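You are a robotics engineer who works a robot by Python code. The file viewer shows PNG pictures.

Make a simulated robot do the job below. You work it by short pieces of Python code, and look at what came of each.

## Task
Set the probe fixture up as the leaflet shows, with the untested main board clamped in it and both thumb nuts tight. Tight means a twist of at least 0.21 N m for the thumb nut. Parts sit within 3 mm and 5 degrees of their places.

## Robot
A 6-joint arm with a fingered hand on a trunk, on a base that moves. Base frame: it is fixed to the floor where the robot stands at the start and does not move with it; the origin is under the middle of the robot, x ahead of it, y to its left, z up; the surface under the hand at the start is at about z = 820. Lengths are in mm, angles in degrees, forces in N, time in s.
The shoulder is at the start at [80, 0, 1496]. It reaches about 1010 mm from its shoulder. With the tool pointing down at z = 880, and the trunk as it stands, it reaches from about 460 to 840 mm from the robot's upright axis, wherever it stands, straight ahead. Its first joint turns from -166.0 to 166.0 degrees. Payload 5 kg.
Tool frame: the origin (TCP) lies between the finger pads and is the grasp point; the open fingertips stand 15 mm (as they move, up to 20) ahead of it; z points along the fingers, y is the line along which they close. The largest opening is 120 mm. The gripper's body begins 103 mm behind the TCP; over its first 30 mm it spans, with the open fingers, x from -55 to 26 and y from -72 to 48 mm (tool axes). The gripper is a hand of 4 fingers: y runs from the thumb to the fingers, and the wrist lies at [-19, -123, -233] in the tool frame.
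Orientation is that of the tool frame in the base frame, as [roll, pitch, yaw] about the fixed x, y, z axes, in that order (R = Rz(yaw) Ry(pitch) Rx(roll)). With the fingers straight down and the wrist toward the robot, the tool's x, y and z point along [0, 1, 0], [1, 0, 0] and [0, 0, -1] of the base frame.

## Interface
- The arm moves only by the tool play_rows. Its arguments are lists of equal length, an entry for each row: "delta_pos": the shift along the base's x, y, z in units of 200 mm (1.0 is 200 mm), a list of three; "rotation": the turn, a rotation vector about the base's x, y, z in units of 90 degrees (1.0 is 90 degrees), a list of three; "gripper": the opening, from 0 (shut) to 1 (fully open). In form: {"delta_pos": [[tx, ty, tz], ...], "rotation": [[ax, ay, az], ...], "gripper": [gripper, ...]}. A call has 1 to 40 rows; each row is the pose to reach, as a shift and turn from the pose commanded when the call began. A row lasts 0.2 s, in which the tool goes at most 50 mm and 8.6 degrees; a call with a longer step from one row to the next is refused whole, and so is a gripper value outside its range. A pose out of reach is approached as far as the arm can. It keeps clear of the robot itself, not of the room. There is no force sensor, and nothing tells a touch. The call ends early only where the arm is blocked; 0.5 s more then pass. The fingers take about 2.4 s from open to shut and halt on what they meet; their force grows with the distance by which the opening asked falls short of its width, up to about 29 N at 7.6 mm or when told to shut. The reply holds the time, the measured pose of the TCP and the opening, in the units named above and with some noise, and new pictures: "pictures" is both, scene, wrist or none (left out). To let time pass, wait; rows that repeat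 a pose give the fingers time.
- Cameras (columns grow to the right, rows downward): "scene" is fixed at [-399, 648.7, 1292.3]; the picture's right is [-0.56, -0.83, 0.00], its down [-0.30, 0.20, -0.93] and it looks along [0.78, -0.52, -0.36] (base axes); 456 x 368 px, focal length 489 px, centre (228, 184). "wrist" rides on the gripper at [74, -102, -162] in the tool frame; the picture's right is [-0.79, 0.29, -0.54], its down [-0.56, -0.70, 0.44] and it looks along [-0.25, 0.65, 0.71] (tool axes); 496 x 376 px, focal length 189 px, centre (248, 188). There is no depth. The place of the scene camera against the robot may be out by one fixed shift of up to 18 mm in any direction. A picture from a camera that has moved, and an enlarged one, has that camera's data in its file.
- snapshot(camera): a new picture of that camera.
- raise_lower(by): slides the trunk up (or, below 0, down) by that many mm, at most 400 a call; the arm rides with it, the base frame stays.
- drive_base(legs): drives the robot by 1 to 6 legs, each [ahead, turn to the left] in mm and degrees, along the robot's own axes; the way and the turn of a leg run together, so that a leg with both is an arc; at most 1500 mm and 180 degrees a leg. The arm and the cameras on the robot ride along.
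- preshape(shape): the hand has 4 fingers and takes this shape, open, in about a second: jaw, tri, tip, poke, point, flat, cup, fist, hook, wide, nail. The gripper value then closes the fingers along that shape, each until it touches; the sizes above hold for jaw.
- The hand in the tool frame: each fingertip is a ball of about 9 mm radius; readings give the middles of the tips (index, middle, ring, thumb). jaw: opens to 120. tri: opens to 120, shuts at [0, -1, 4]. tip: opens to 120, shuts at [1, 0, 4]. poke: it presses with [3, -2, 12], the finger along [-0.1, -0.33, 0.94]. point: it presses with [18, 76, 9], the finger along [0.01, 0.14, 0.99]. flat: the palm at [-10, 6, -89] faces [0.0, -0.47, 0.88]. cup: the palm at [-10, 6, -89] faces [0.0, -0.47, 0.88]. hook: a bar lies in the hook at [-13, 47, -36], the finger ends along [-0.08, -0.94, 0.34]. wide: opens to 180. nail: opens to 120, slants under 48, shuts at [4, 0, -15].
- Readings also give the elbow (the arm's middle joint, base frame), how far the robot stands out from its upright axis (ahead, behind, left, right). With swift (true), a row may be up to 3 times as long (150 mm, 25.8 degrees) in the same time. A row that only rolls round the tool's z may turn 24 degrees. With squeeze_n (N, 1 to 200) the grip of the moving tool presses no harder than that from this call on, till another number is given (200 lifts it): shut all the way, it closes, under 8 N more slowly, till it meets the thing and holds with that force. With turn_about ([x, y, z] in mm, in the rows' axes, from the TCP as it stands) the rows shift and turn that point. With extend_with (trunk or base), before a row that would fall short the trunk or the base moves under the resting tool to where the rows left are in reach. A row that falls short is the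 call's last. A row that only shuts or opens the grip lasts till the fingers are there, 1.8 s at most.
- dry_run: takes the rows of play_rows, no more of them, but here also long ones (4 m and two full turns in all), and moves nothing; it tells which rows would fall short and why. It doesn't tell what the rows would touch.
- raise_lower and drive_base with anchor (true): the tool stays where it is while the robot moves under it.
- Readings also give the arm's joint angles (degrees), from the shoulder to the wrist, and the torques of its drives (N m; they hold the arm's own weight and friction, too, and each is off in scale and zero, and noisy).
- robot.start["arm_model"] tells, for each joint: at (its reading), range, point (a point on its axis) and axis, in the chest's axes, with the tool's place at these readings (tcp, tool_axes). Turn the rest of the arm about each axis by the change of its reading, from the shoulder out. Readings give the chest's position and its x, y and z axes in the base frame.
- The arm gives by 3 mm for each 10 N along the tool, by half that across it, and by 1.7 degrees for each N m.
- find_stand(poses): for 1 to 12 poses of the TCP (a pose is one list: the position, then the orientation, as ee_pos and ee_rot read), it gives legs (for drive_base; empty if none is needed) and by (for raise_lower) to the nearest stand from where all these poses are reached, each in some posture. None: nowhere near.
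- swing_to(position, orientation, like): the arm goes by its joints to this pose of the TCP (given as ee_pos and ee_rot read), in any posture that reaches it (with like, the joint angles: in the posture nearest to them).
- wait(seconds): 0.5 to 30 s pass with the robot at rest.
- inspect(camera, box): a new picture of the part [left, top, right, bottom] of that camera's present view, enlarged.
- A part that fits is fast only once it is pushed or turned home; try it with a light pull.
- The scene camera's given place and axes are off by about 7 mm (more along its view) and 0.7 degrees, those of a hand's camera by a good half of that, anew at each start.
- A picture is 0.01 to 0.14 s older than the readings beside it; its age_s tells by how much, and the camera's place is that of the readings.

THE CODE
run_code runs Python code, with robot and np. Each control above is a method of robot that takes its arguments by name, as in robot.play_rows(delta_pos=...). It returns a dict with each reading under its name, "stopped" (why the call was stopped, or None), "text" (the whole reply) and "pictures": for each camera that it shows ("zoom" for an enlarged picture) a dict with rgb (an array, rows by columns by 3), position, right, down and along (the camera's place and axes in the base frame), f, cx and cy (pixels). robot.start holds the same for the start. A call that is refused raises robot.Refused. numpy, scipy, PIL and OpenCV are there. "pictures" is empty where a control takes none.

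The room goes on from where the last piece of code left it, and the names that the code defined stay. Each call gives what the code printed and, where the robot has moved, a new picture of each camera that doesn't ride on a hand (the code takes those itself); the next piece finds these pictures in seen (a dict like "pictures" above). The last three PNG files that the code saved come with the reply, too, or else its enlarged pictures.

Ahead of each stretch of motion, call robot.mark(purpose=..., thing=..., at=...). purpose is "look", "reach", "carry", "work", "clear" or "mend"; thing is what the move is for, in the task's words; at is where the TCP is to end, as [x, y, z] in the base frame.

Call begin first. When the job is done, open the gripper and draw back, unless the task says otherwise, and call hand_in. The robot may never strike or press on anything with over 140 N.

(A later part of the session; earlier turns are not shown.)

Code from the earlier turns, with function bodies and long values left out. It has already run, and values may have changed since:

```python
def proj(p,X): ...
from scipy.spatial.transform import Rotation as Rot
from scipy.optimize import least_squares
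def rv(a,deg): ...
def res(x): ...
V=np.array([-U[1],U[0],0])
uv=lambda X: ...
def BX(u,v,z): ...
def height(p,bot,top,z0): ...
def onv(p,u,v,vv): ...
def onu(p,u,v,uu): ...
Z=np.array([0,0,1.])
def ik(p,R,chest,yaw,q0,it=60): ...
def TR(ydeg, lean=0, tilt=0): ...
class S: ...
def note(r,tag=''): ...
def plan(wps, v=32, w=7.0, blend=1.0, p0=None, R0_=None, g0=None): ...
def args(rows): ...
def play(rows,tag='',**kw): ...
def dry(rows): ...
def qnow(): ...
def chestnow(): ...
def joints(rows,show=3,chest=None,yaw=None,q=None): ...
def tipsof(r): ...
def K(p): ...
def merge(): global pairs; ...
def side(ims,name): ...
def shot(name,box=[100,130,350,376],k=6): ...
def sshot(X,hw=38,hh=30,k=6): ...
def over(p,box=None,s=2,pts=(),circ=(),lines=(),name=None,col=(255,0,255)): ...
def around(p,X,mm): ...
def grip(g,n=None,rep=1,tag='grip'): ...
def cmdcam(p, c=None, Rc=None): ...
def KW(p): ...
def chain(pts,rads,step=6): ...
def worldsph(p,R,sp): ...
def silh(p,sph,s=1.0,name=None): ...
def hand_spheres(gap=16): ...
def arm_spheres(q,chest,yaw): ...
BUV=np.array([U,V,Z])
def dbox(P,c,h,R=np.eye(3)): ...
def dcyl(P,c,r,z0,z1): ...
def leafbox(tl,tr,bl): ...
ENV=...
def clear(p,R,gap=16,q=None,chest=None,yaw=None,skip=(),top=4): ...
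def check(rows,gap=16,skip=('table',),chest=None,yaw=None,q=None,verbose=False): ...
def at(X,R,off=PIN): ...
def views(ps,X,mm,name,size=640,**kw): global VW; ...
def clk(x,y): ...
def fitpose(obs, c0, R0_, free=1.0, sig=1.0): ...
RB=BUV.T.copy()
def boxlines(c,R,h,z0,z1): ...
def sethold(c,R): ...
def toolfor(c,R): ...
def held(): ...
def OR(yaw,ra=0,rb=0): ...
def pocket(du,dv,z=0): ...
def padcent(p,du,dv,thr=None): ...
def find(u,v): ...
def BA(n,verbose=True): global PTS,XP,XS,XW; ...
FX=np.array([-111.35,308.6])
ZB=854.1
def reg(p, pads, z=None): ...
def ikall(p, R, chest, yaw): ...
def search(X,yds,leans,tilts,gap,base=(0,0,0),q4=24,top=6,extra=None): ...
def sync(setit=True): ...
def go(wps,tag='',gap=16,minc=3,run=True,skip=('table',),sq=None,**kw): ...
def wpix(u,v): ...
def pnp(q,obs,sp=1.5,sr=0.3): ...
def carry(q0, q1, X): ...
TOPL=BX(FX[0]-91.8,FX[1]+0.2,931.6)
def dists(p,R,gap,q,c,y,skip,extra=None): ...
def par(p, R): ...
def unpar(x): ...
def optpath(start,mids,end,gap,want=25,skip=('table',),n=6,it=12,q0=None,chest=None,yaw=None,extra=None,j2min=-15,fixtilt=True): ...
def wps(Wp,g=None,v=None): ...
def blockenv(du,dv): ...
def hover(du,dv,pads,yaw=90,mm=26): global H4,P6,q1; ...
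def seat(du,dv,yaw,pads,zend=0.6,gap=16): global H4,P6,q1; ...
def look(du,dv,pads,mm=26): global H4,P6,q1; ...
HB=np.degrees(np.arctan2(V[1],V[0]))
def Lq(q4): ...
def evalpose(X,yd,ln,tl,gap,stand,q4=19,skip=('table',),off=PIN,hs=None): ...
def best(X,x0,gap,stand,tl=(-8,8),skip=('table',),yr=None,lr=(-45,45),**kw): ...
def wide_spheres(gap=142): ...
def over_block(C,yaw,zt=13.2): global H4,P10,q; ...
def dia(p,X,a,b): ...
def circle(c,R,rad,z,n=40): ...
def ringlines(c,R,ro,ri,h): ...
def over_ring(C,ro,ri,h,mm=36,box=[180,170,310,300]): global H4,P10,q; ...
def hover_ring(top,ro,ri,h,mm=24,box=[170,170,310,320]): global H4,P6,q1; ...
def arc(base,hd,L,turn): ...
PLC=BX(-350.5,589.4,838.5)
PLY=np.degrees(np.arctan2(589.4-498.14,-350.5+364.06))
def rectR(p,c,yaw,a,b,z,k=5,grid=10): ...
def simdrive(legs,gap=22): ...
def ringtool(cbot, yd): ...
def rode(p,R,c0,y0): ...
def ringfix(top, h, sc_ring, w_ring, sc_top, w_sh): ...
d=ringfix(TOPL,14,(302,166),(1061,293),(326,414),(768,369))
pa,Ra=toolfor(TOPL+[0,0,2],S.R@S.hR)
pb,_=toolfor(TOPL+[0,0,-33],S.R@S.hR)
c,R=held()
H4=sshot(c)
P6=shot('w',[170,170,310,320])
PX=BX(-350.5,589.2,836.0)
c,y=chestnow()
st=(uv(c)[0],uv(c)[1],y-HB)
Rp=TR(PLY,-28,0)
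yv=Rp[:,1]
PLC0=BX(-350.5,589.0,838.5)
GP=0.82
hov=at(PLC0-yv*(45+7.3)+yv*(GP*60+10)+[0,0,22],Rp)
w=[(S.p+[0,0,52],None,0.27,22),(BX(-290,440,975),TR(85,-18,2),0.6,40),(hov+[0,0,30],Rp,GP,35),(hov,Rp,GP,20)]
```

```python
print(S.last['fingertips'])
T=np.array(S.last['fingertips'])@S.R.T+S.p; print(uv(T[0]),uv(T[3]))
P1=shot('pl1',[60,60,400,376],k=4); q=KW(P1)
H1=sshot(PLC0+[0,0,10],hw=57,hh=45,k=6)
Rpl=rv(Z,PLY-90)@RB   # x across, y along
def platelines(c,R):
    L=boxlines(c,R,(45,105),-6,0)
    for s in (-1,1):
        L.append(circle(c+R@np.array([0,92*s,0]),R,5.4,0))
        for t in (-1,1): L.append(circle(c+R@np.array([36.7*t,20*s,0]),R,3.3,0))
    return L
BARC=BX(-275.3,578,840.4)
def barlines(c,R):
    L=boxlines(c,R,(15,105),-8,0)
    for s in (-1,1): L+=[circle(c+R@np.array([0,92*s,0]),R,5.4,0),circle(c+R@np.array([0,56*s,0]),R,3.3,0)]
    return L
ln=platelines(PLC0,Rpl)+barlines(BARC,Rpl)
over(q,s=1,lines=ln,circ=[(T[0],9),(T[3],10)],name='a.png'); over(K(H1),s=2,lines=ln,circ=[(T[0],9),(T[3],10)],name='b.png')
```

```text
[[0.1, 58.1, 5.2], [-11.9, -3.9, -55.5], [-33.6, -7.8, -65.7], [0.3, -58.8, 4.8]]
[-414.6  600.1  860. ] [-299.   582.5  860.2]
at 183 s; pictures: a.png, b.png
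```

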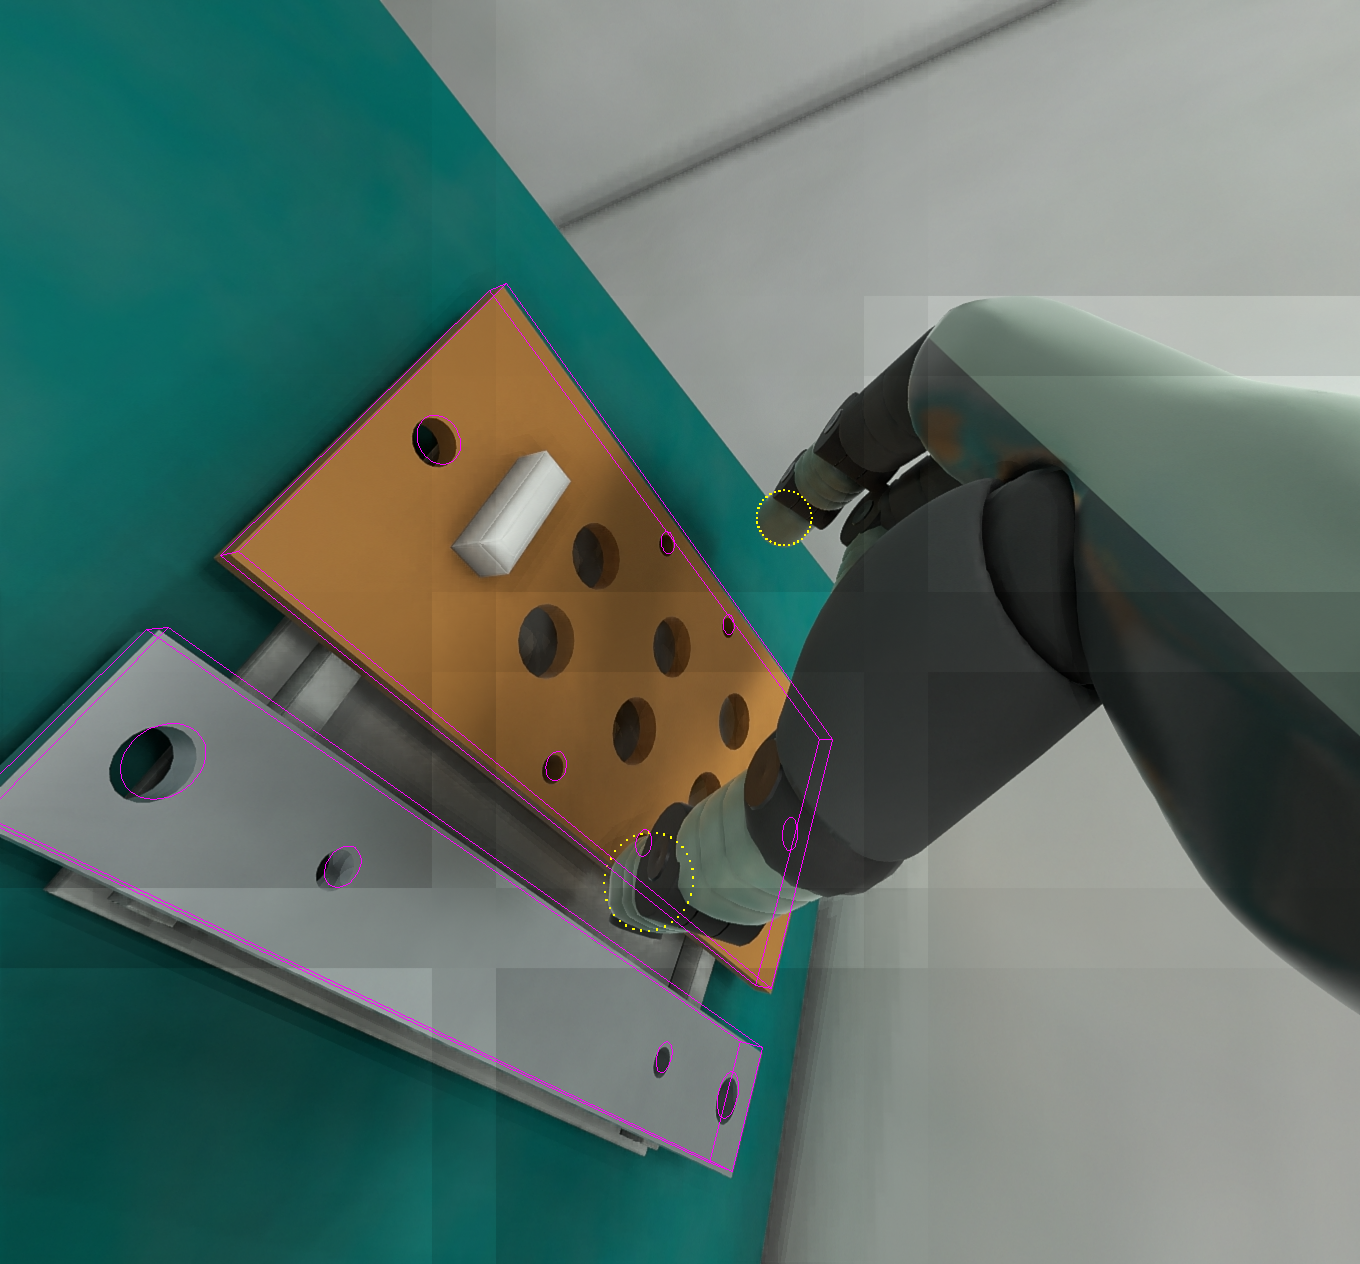

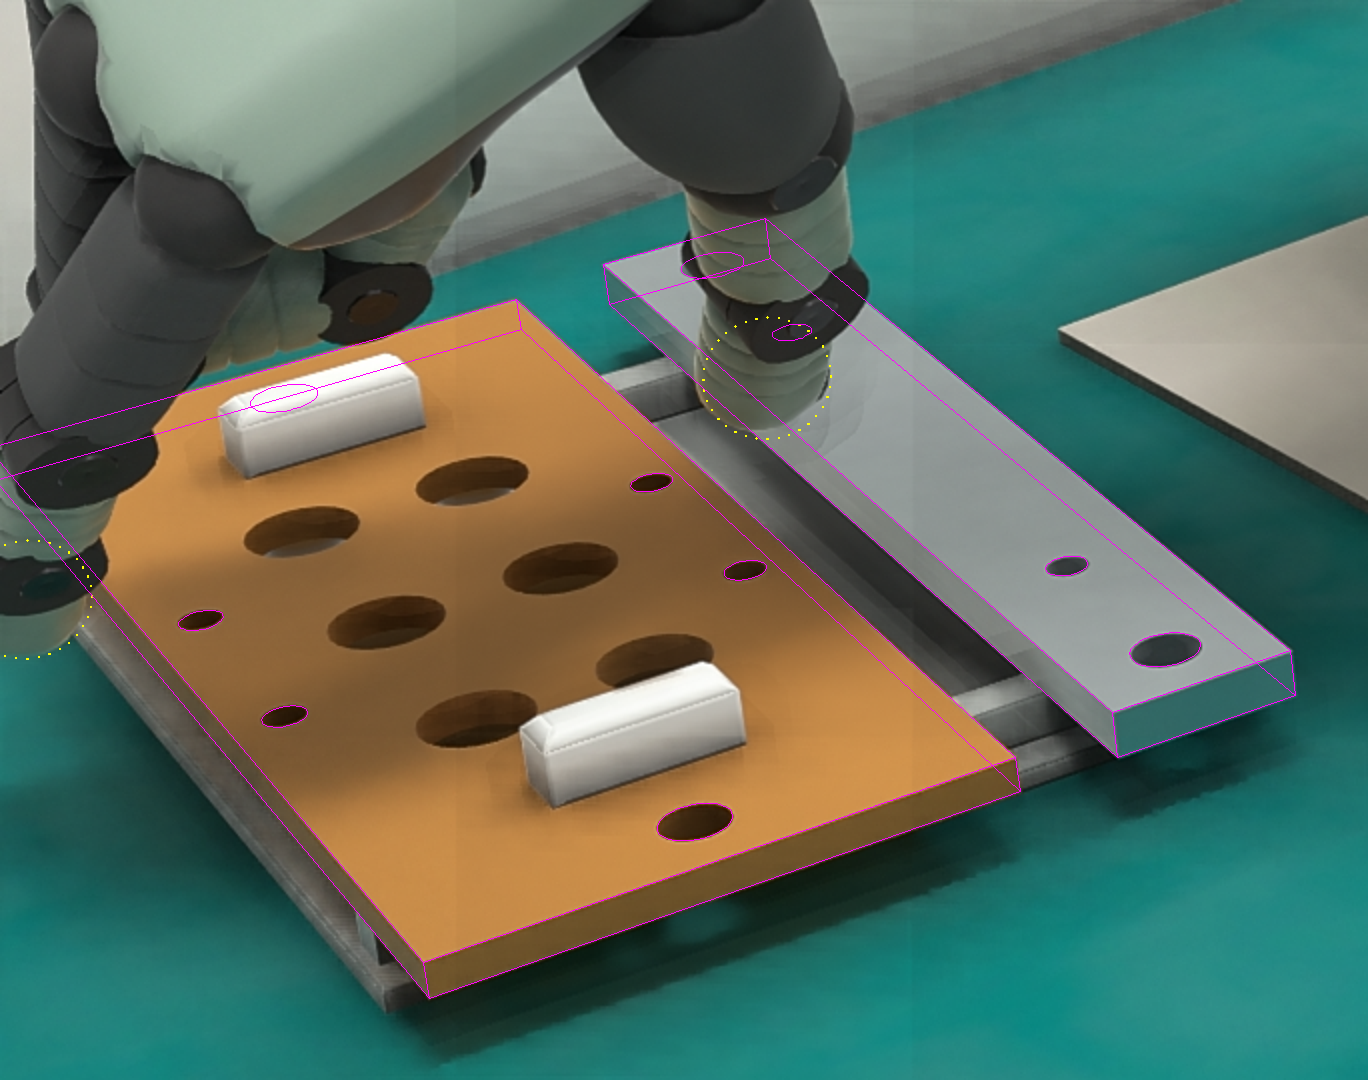

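```python
th=np.array(S.last['fingertips'][3])
def thumb_at(d,z,shift=0):
    X=PLC0-yv*(45+d)+yv*shift; X[2]=z; return X-Rp@th
p1=thumb_at(6.5,845.6); p2=thumb_at(6.5,845.0,11)
robot.mark(purpose='work',thing='orange plate',at=p2.tolist())
r=go([(p1,Rp,GP,7),(p2,Rp,GP,3.5)],'nudge',skip=('table','plate'),blend=0.3)
T=np.array(S.last['fingertips'])@S.R.T+S.p; print(S.last['fingertips'],uv(T[3]))
H1=sshot(PLC0+[0,0,10],hw=57,hh=45,k=6); ln=platelines(PLC0+yv*11,Rpl)+barlines(BARC,Rpl)
over(K(H1),s=2,lines=ln,circ=[(T[0],9),(T[3],10)],name='b.png')
```

```text
nudge n 7 clear [('leaf', (38.5, 2)), ('brace', (72.3, 0)), ('foot', (75.0, 2)), ('postL', (118.4, 2))] | q [-20.5  19.7  57.1  27.1 -42.6 -82.4] [-19.3  21.3  61.8  28.2 -39.4 -81. ] | every row is in reach
t=185.1 stop=None uvz=[-369.3  590.4  849.4] meas-cmd=[-0.4  0.7  0. ] rot=[-0.3  0.5  0.2] w=97.1 q=[-20.3  21.6  56.9  27.8 -40.2 -81.7] chest=[ -69.    24.  1535.4]
[[0.1, 58.1, 5.2], [-11.9, -3.9, -55.5], [-33.6, -7.8, -65.7], [-0.9, -58.6, 2.6]] [-310.6  583.1  847.5]
at 185 s; pictures: scene, b.png
```

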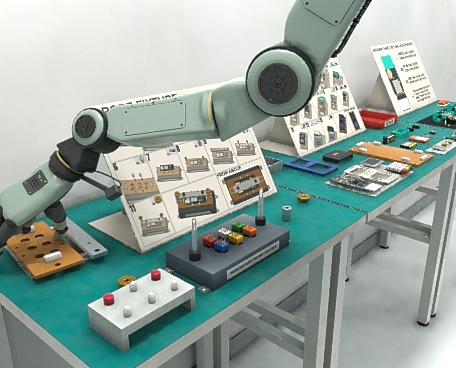

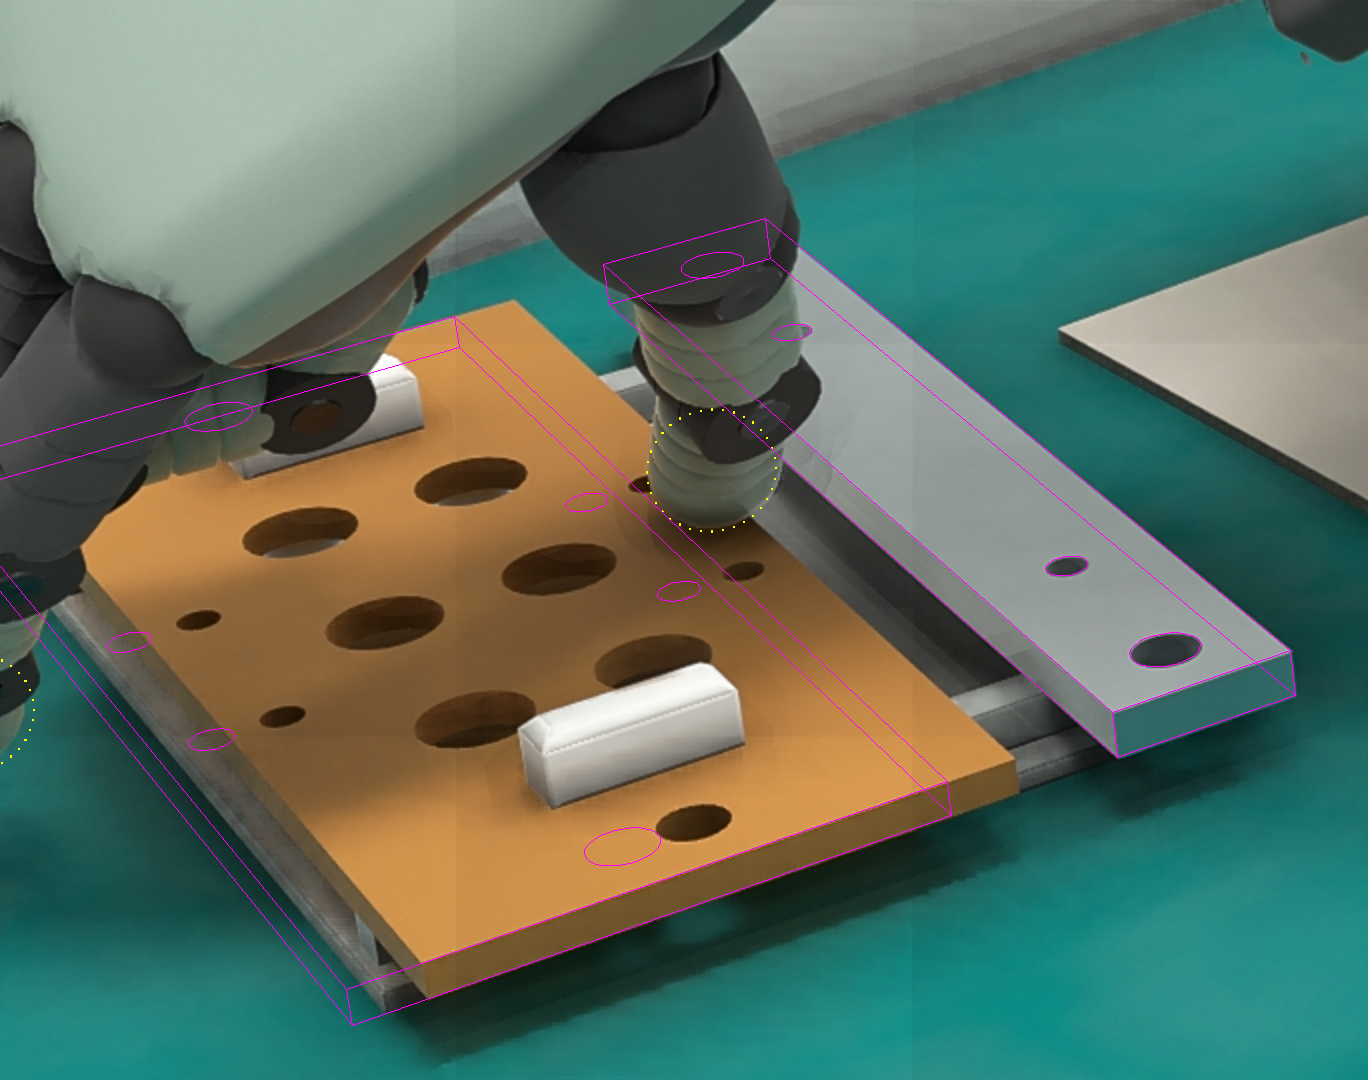

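```python
pa=thumb_at(6.8,845.2); pb=thumb_at(10.5,844.3); pc=thumb_at(11.2,841.5)
robot.mark(purpose='mend',thing='orange plate',at=pc.tolist())
r=go([(pa,Rp,GP,5),(pb,Rp,GP,2),(pc,Rp,GP,2)],'wedge',skip=('table','plate'),blend=0.2)
T=np.array(S.last['fingertips'])@S.R.T+S.p; print(S.last['fingertips'],uv(T[3]))
H1=sshot(PLC0+[0,0,10],hw=57,hh=45,k=6); ln=platelines(PLC0,Rpl)+barlines(BARC-yv*5.4,Rpl)
over(K(H1),s=2,lines=ln,circ=[(T[0],9),(T[3],10)],name='b.png')
```

```text
wedge n 7 clear [('leaf', (33.6, 6)), ('brace', (68.1, 6)), ('foot', (69.2, 6)), ('base', (112.9, 6))] | q [-20.2  19.9  57.5  28.  -40.7 -83.5] [-19.   21.   59.2  29.  -39.7 -81.9] | every row is in reach
t=186.9 stop=None uvz=[-354.   588.2  845.6] meas-cmd=[-0.7  0.8 -0.3] rot=[-0.3  0.4  0.1] w=95.6 q=[-18.8  20.4  58.1  29.  -40.8 -83.6] chest=[ -69.1   24.3 1535.4]
[[0.1, 58.1, 5.2], [-11.9, -3.9, -55.5], [-33.6, -7.8, -65.7], [-0.9, -58.6, 2.6]] [-295.1  580.8  844. ]
at 187 s; pictures: scene, b.png
```

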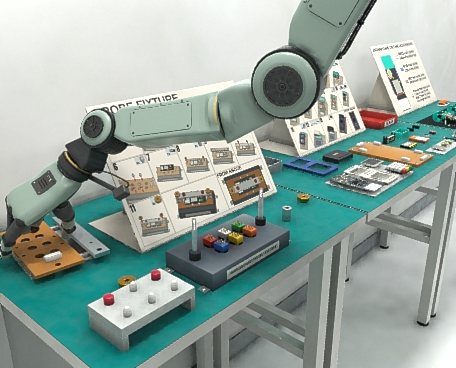

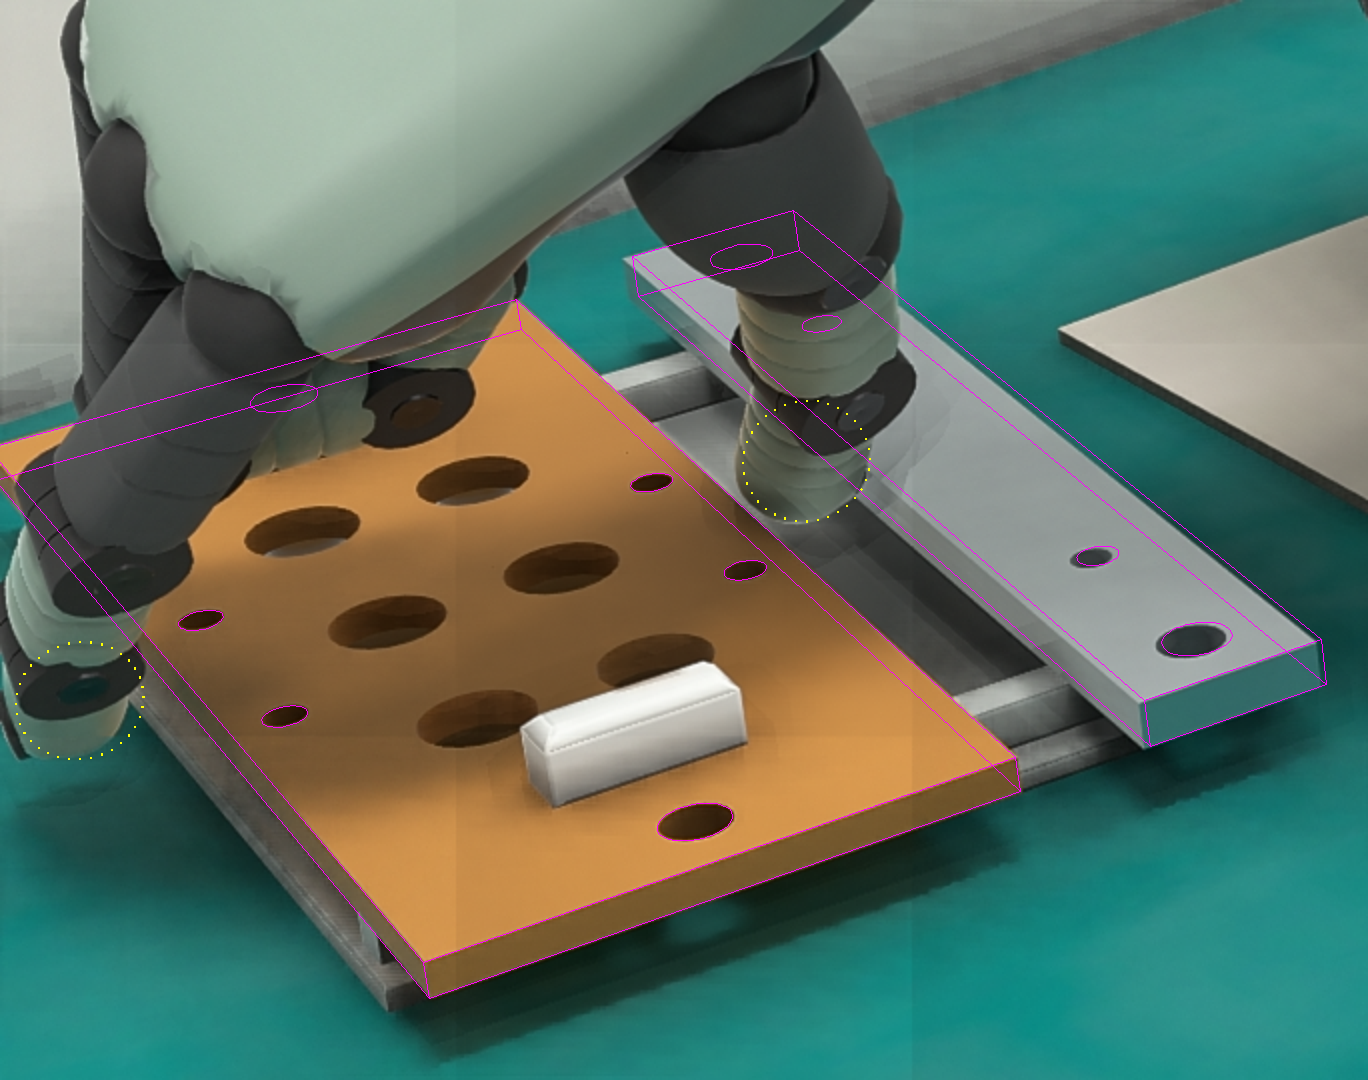

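```python
th=np.array(S.last['fingertips'][3])
pa=thumb_at(10.2,841.0); pb=thumb_at(6.0,839.0); pc=thumb_at(6.3,837.6)
robot.mark(purpose='reach',thing='orange plate',at=pc.tolist())
r=go([(pa,Rp,GP,2),(pb,Rp,GP,2),(pc,Rp,GP,2)],'sink',skip=('table','plate'),blend=0.2)
T=np.array(S.last['fingertips'])@S.R.T+S.p; print(S.last['fingertips'],uv(T[3]),uv(T[0]))
H1=sshot(PLC0+[0,0,10],hw=57,hh=45,k=6); ln=platelines(PLC0+yv*3.7,Rpl)+barlines(BARC-yv*4.4,Rpl)
over(K(H1),s=2,lines=ln,circ=[(T[0],9),(T[3],10)],name='b.png')
P1=shot('pl2',[60,60,400,376],k=4); over(KW(P1),s=1,lines=ln,circ=[(T[0],9),(T[3],10)],name='a.png')
```

```text
sink n 6 clear [('leaf', (33.3, 1)), ('brace', (68.4, 0)), ('foot', (69.3, 0)), ('base', (109.7, 5))] | q [-19.4  20.1  56.1  29.1 -40.  -84.2] [-19.   20.8  58.2  29.6 -38.6 -83.7] | every row is in reach
t=188.5 stop=None uvz=[-360.   589.4  839.7] meas-cmd=[-2.   1.3  0.2] rot=[-0.3  0.4  0.1] w=94.6 q=[-19.3  21.3  55.6  29.7 -39.2 -84.3] chest=[ -68.9   24.2 1535.4]
[[0.1, 58.1, 5.2], [-11.9, -3.9, -55.5], [-33.6, -7.8, -65.7], [-0.9, -58.6, 2.6]] [-299.8  581.5  837.6] [-415.1  598.9  834.8]
at 188 s; pictures: scene, b.png, a.png
```

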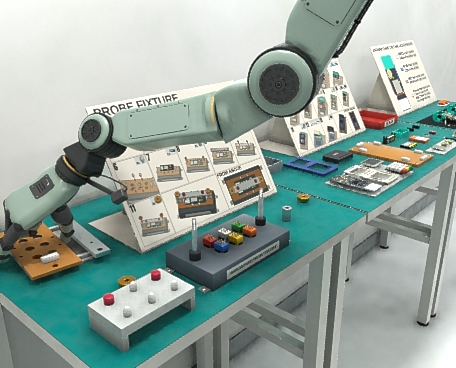

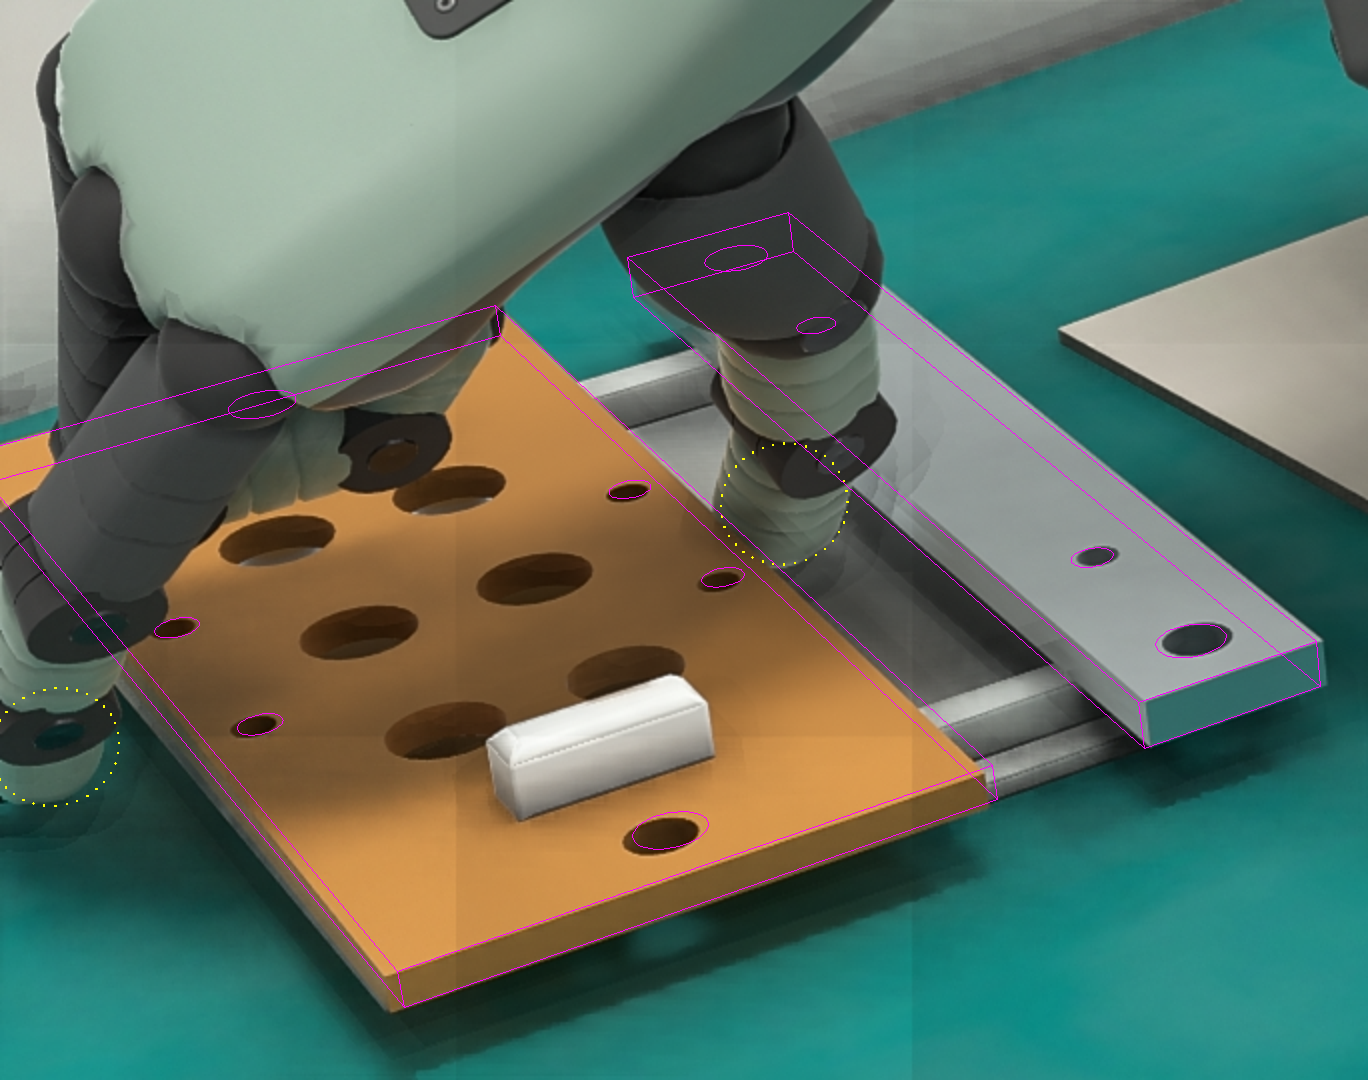

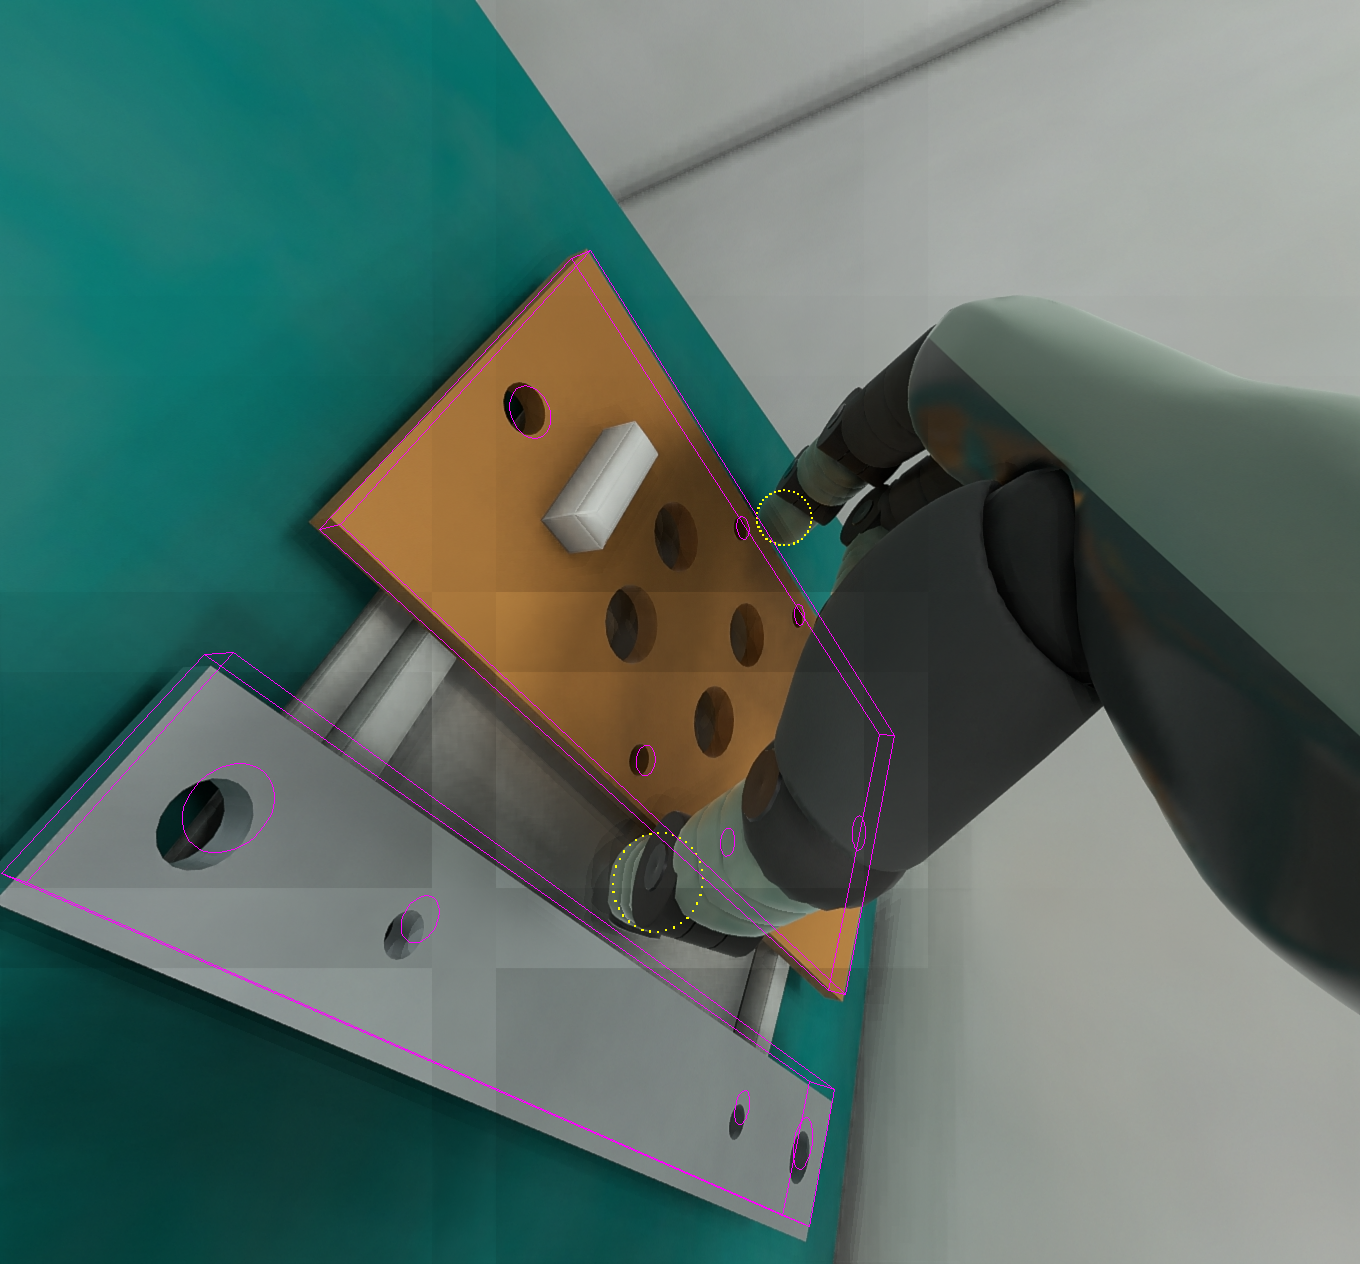

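```python
r=grip(0.0,20)
robot.mark(purpose='carry',thing='orange plate',at=(S.p+[0,0,14]).tolist())
r=go([(S.p+[0,0,14],None,0,5)],'liftPlate',gap=90,skip=('table','plate'),blend=0.3)
print(S.last['fingertips']); T=np.array(S.last['fingertips'])@S.R.T+S.p
PL1=PLC0+yv*6.5+[0,0,14]
H1=sshot(PLC0+[0,0,20],hw=57,hh=45,k=6); ln=platelines(PL1,Rpl)
over(K(H1),s=2,lines=ln,circ=[(T[0],9),(T[3],10)],name='b.png')
P1=shot('pl3',[60,60,400,376],k=4); over(KW(P1),s=1,lines=ln,circ=[(T[0],9),(T[3],10)],name='a.png')
```

```text
t=189.8 stop=None uvz=[-359.9  589.3  839.6] meas-cmd=[-1.9  1.2  0.1] rot=[-0.2  0.5  0.2] w=85.9 q=[-19.2  21.3  55.6  29.8 -39.2 -84.5] chest=[ -68.9   24.1 1535.4]
[[-0.5, 51.1, 4.7], [-11.5, -3.7, -62.9], [-32.9, -8.0, -71.9], [0.2, -50.5, 3.2]]
liftPlate n 4 clear [('leaf', (35.7, 0)), ('brace', (72.7, 0)), ('foot', (77.4, 0)), ('base', (111.6, 0))] | q [-19.4  20.   56.8  27.9 -41.2 -83.8] [-19.4  20.7  59.9  29.3 -39.1 -82. ] | every row is in reach
t=190.9 stop=None uvz=[-358.9  588.6  852.3] meas-cmd=[-0.9  0.5 -1.2] rot=[-0.2  0.5  0.2] w=86.0 q=[-19.3  20.4  59.4  28.1 -41.7 -82.2] chest=[ -68.8   24.3 1535.4]
[[-0.5, 51.1, 4.7], [-11.9, -3.2, -68.7], [-33.1, -4.3, -77.6], [0.2, -50.5, 3.2]]
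at 191 s; pictures: scene, b.png, a.png
```

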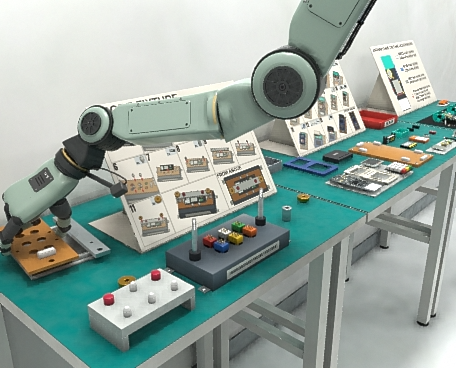

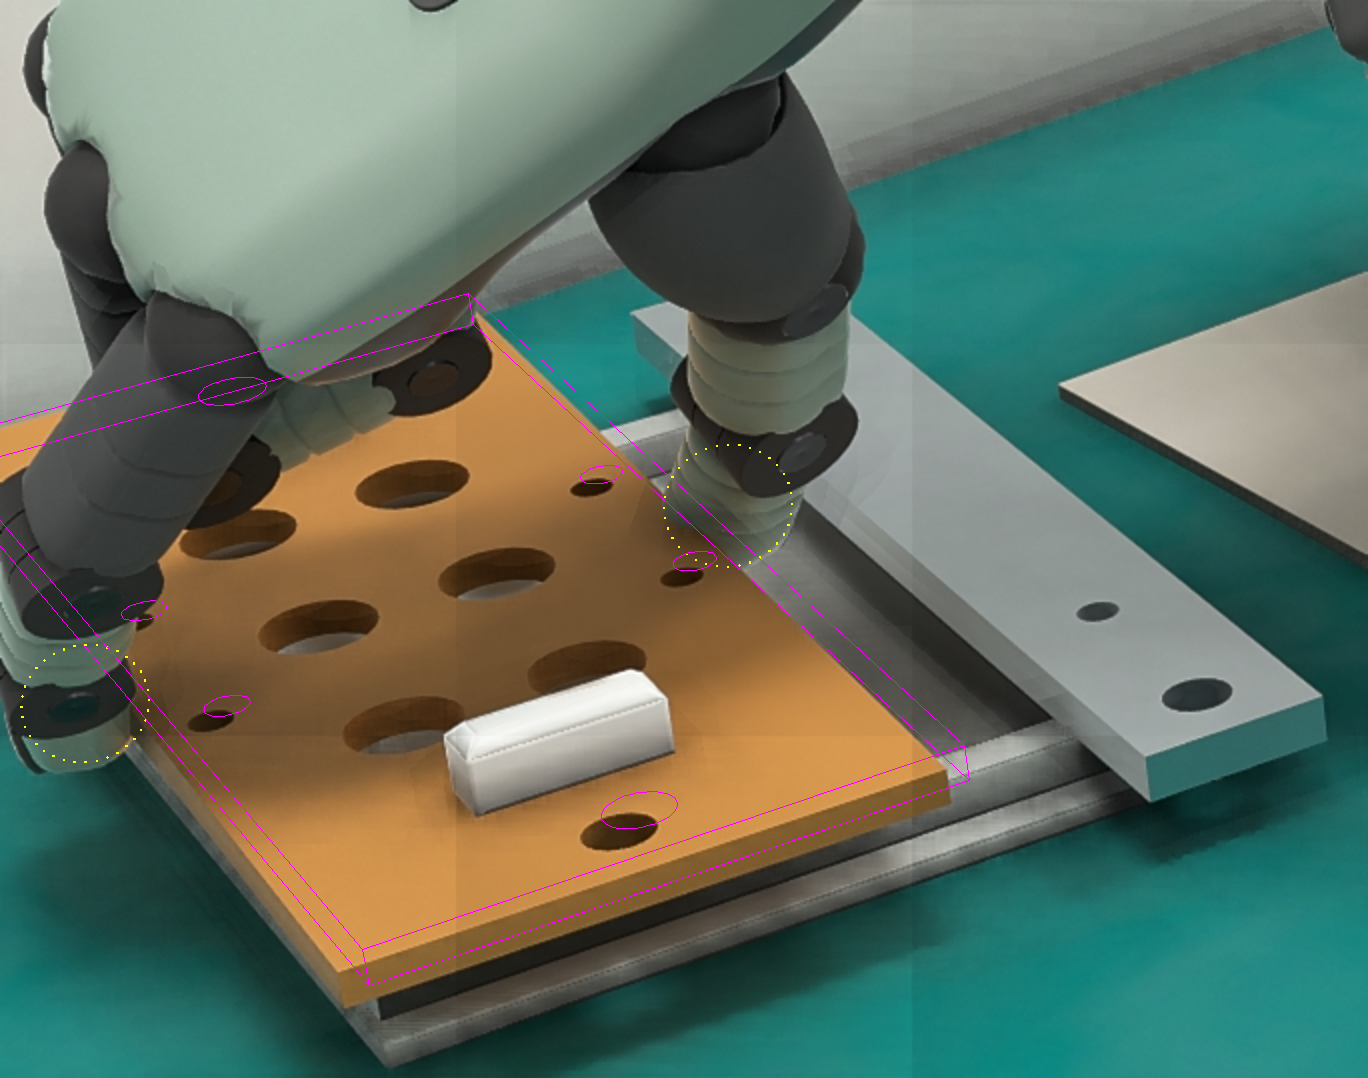

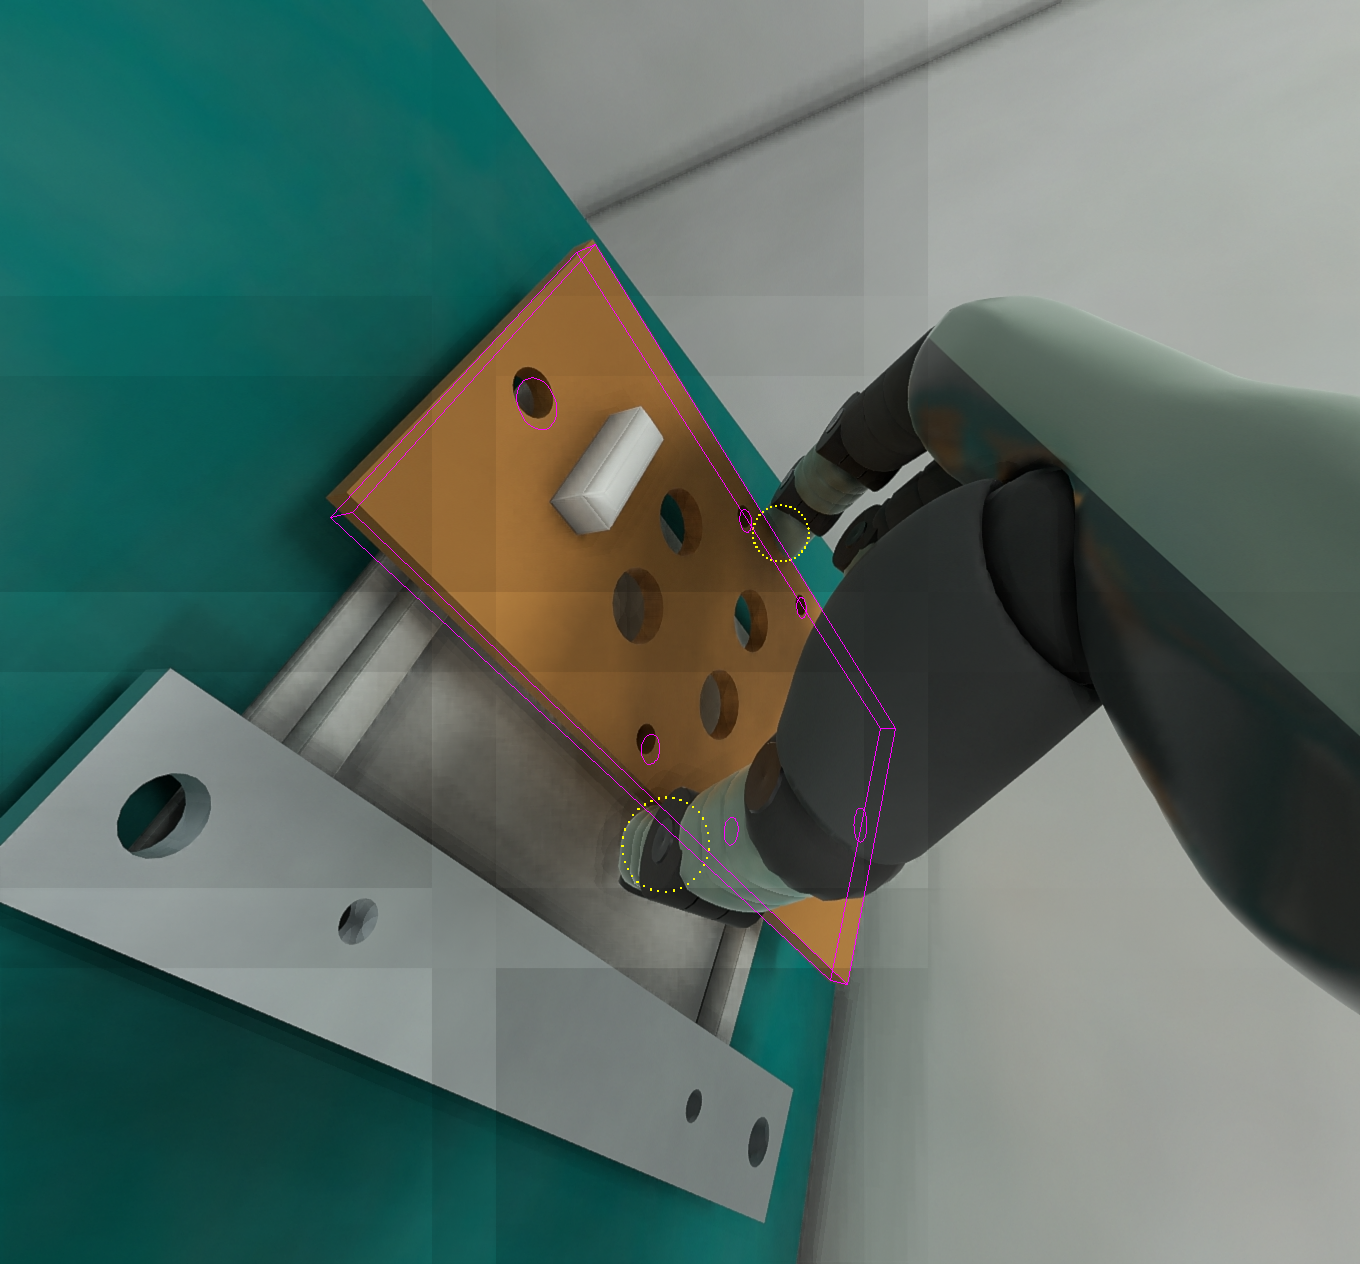

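```python
def fit2(obs,c0,R0_,free=1.0,sig=1.0):
    p0=obs[0][0]
    def res(x):
        R=Rot.from_rotvec(np.radians(x[3:6])).as_matrix()@R0_; out=[]
        for p,m,px in obs:
            X=c0+x[:3]+R@np.array(m,float)+(0 if p is p0 else x[6:9]); out+=list((proj(p,X)-np.array(px))/(0.7*sig))
        return np.r_[out,x[6:9]/max(free,1e-3),x[:3]/20,x[3:6]/20]
    s=least_squares(res,np.zeros(9),loss='soft_l1'); R=Rot.from_rotvec(np.radians(s.x[3:6])).as_matrix()@R0_
    print('fit c',np.round(uv(c0+s.x[:3]),2).tolist(),'rot(u,v,z)',np.round(uv(s.x[3:6]),2).tolist(),'shift2',uv(s.x[6:9]),'res',np.abs(s.fun[:-9]).max().round(1))
    return c0+s.x[:3],R
sc,wr=K(H1),KW(P1); h2=lambda x,y:(x/2,y/2)
c,R=fit2([(sc,(0,-92,0),h2(619,831)),(sc,(36.7,-20,0),h2(682,577)),(sc,(36.7,20,0),h2(591,487)),(sc,(-36.7,-20,0),h2(211,720)),(sc,(45,-105,0),h2(947,770)),(sc,(-45,-105,0),h2(338,972)),
 (wr,(0,-92,0),(533,392)),(wr,(36.7,-20,0),(647,739)),(wr,(45,-105,0),(347,493)),(wr,(-45,-105,0),(593,241)),(wr,(45,105,0),(846,983))],PL1,Rpl)
sethold(c,R); print(S.hc)
# plate frame at the fixture: y (far end) -> +u, x (right) -> -v
Rfix=rv(Z,-90)@RB
print(uv(Rfix[:,0]),uv(Rfix[:,1]))
ENV['plate']=lambda P:dbox(P,np.array([-350,589.5,826]),np.array([60,90,6]),rv(Z,-8.5))
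ENV['bar']=lambda P:dbox(P,np.array([-271,577.4,831]),np.array([15,106,9.5]),rv(Z,-8.4))
ph,Rh=toolfor(pocket(0,0,0)+[0,0,931.6+6+6-ZB],Rfix); pd,_=toolfor(pocket(0,0,20.1),Rfix); print(par(ph,Rh))
c0,y0=chestnow()
for L,t in ((0,0),(-60,0),(-100,0),(-140,0),(-140,-10),(-140,10)):
    b2,hh=arc(np.array([c0[0],c0[1],0]),y0,L,t); c2=b2+[0,0,c0[2]]
    print(L,t,uv(b2),ikall(ph,Rh,c2,hh),ikall(pd,Rh,c2,hh),clear(pd,Rh,90,top=3))
```

```text
fit c [-359.7, 589.06, 851.61] rot(u,v,z) [0.52, -0.09, -0.75] shift2 [ 1.4 -0.5  0.4] res 3.7
[0.2 1.8 2. ]
[ 0. -1.  0.] [1. 0. 0.]
[-112.   306.8  945.5    0.7  -27.5   -0. ]
0 0 [-40.3 -60.8   0. ] [-38.8 -22.  121.4 -42.9 -85.6  31.2] [-38.8 -21.5 109.5 -44.1 -77.3  39.2] [('base', 7.7), ('white', 15.4), ('yellow', 20.3)]
-60 0 [ -35.7 -120.6    0. ] [-30.9 -14.8 116.2 -40.7 -81.9  24. ] [-30.9 -14.6 104.4 -42.4 -73.2  31.9] [('base', 7.7), ('white', 15.4), ('yellow', 20.3)]
-100 0 [ -32.6 -160.5    0. ] [-27.1  -9.8 111.9 -39.4 -80.1  20.7] [-27.1  -9.8 100.2 -41.3 -71.2  28.5] [('base', 7.7), ('white', 15.4), ('yellow', 20.3)]
-140 0 [ -29.5 -200.4    0. ] [-24.1  -4.7 107.  -38.3 -78.4  18.2] [-24.1  -4.7  95.4 -40.4 -69.3  25.9] [('base', 7.7), ('white', 15.4), ('yellow', 20.3)]
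-140 -10 [ -41.7 -200.6    0. ] [-34.3  -4.6 106.8 -38.4 -78.5  18.4] [-34.3  -4.6  95.2 -40.5 -69.5  26.1] [('base', 7.7), ('white', 15.4), ('yellow', 20.3)]
-140 10 [ -17.4 -198.7    0. ] [-13.8  -4.8 107.  -38.2 -78.2  18. ] [-13.8  -4.8  95.4 -40.3 -69.2  25.7] [('base', 7.7), ('white', 15.4), ('yellow', 20.3)]
at 191 s; pictures: none, as the robot has not moved
```

```python
def boxsph(h,z0,z1,step=10,r=3):
    xs=np.linspace(-h[0]+r,h[0]-r,max(2,int(2*h[0]/step))); ys=np.linspace(-h[1]+r,h[1]-r,max(2,int(2*h[1]/step)))
    return np.array([[x,y,(z0+z1)/2,r] for x in xs for y in ys])
def heldclear(w,sph,skip=(),**kw):
    worst={}
    for i,(p,R,g) in enumerate(plan(w,**kw)):
        c,Ro=p+R@S.hc,R@S.hR; P=(sph[:,:3]@Ro.T+c)@BUV.T
        for k,f in ENV.items():
            if k in skip: continue
            v=float((f(P)-sph[:,3]).min())
            if k not in worst or v<worst[k][0]: worst[k]=(round(v,1),i)
    print('held clear',sorted(worst.items(),key=lambda kv:kv[1][0])[:4])
def drive(legs,tag='drive'):
    c0,y0=chestnow(); p,R=S.p.copy(),S.R.copy()
    r=robot.drive_base(legs=legs); S.last=r; S.p,S.R=rode(p,R,c0,y0); note(r,tag); c,y=chestnow(); print('stand',uv(c),round(y-HB,2)); return r
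PSPH=boxsph((45,105),-6,0)
robot.mark(purpose='carry',thing='orange plate',at=ph.tolist())
w=[(S.p+[0,0,30],None,0,15),(S.p+[0,0,105]-V*15,None,0,28)]
heldclear(w,PSPH)
r=go(w,'up',gap=90,skip=('table','plate'))
simdrive([[-140,0]],gap=90)
r=drive([[-140,0]])
w=[(BX(-225,350,975),TR(38,-27.5,0),0,30),(ph+[0,0,14],Rh,0,28),(ph,Rh,0,10)]
heldclear(w,PSPH,w=5.5); go(w,'toFix',gap=90,run=False,w=5.5)
```

```text
held clear [('plate', (13.7, 0)), ('table', (25.5, 0)), ('bar', (29.6, 0)), ('wall', (56.5, 0))]
up n 8 clear [('bar', (8.9, 0)), ('leaf', (39.5, 0)), ('brace', (72.7, 0)), ('foot', (79.6, 0))] | q [-20.1  15.8  60.2  20.5 -59.  -81.8] [-19.4  19.9  83.9  27.8 -41.4 -70.6] | every row is in reach
t=192.7 stop=None uvz=[-359.2  573.2  958.9] meas-cmd=[-1.2  0.1  0.4] rot=[-0.2  0.5  0.2] w=85.9 q=[-20.   16.1  83.7  20.7 -59.7 -70.8] chest=[ -68.7   24.3 1535.4]
end stand [ -29.4 -200.3    0. ] 4.4 worst (67.5, 'leaf', np.float64(0.29)) leg dist 513
t=194.6 stop=None uvz=[-347.7  431.9  958.7] meas-cmd=[ 0.4  1.7 -0.7] rot=[-0.3  0.4  0.2] w=85.9 q=[-20.   16.1  83.6  20.7 -59.7 -70.8] chest=[-204.9  -20.1 1536.3]
stand [ -30.4 -203.6 1536.3] 4.44
Traceback (most recent call last):
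  File "code128", line 24, in <module>
    heldclear(w,PSPH,w=5.5); go(w,'toFix',gap=90,run=False,w=5.5)
    ~~~~~~~~~^^^^^^^^^^^^^^
TypeError: heldclear() got multiple values for argument 'w'
at 195 s; pictures: scene
```

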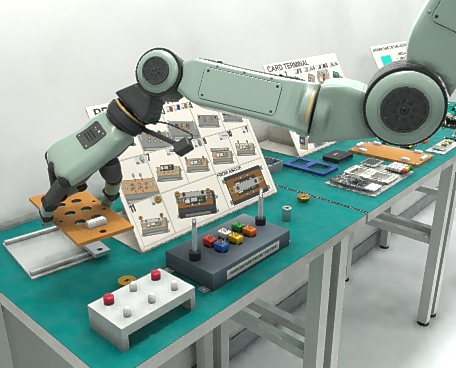

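```python
def heldclear(wp,sph,skip=(),**kw):
    worst={}
    for i,(p,R,g) in enumerate(plan(wp,**kw)):
        c,Ro=p+R@S.hc,R@S.hR; P=(sph[:,:3]@Ro.T+c)@BUV.T
        for k,f in ENV.items():
            if k in skip: continue
            v=float((f(P)-sph[:,3]).min())
            if k not in worst or v<worst[k][0]: worst[k]=(round(v,1),i)
    print('held clear',sorted(worst.items(),key=lambda kv:kv[1][0])[:4])
heldclear(w,PSPH,w=5.5); go(w,'toFix',gap=90,run=False,w=5.5)
c,R=held(); H1=sshot(c,hw=66,hh=45,k=5); over(K(H1),s=1.5,lines=platelines(c,R),name='b.png')
```

```text
held clear [('postL', (5.6, 19)), ('postR', (5.6, 19)), ('leaf', (29.0, 3)), ('brace', (59.1, 8))]
toFix n 20 clear [('postL', (28.3, 8)), ('white', (62.8, 19)), ('yellow', (66.2, 19)), ('red', (71.2, 19))] | q [-25.6  -4.4  84.2 -38.1 -79.  -70.2] [-20.2  15.6 109.   20.2 -58.6  18. ] | every row is in reach
at 195 s; pictures: scene, b.png
```

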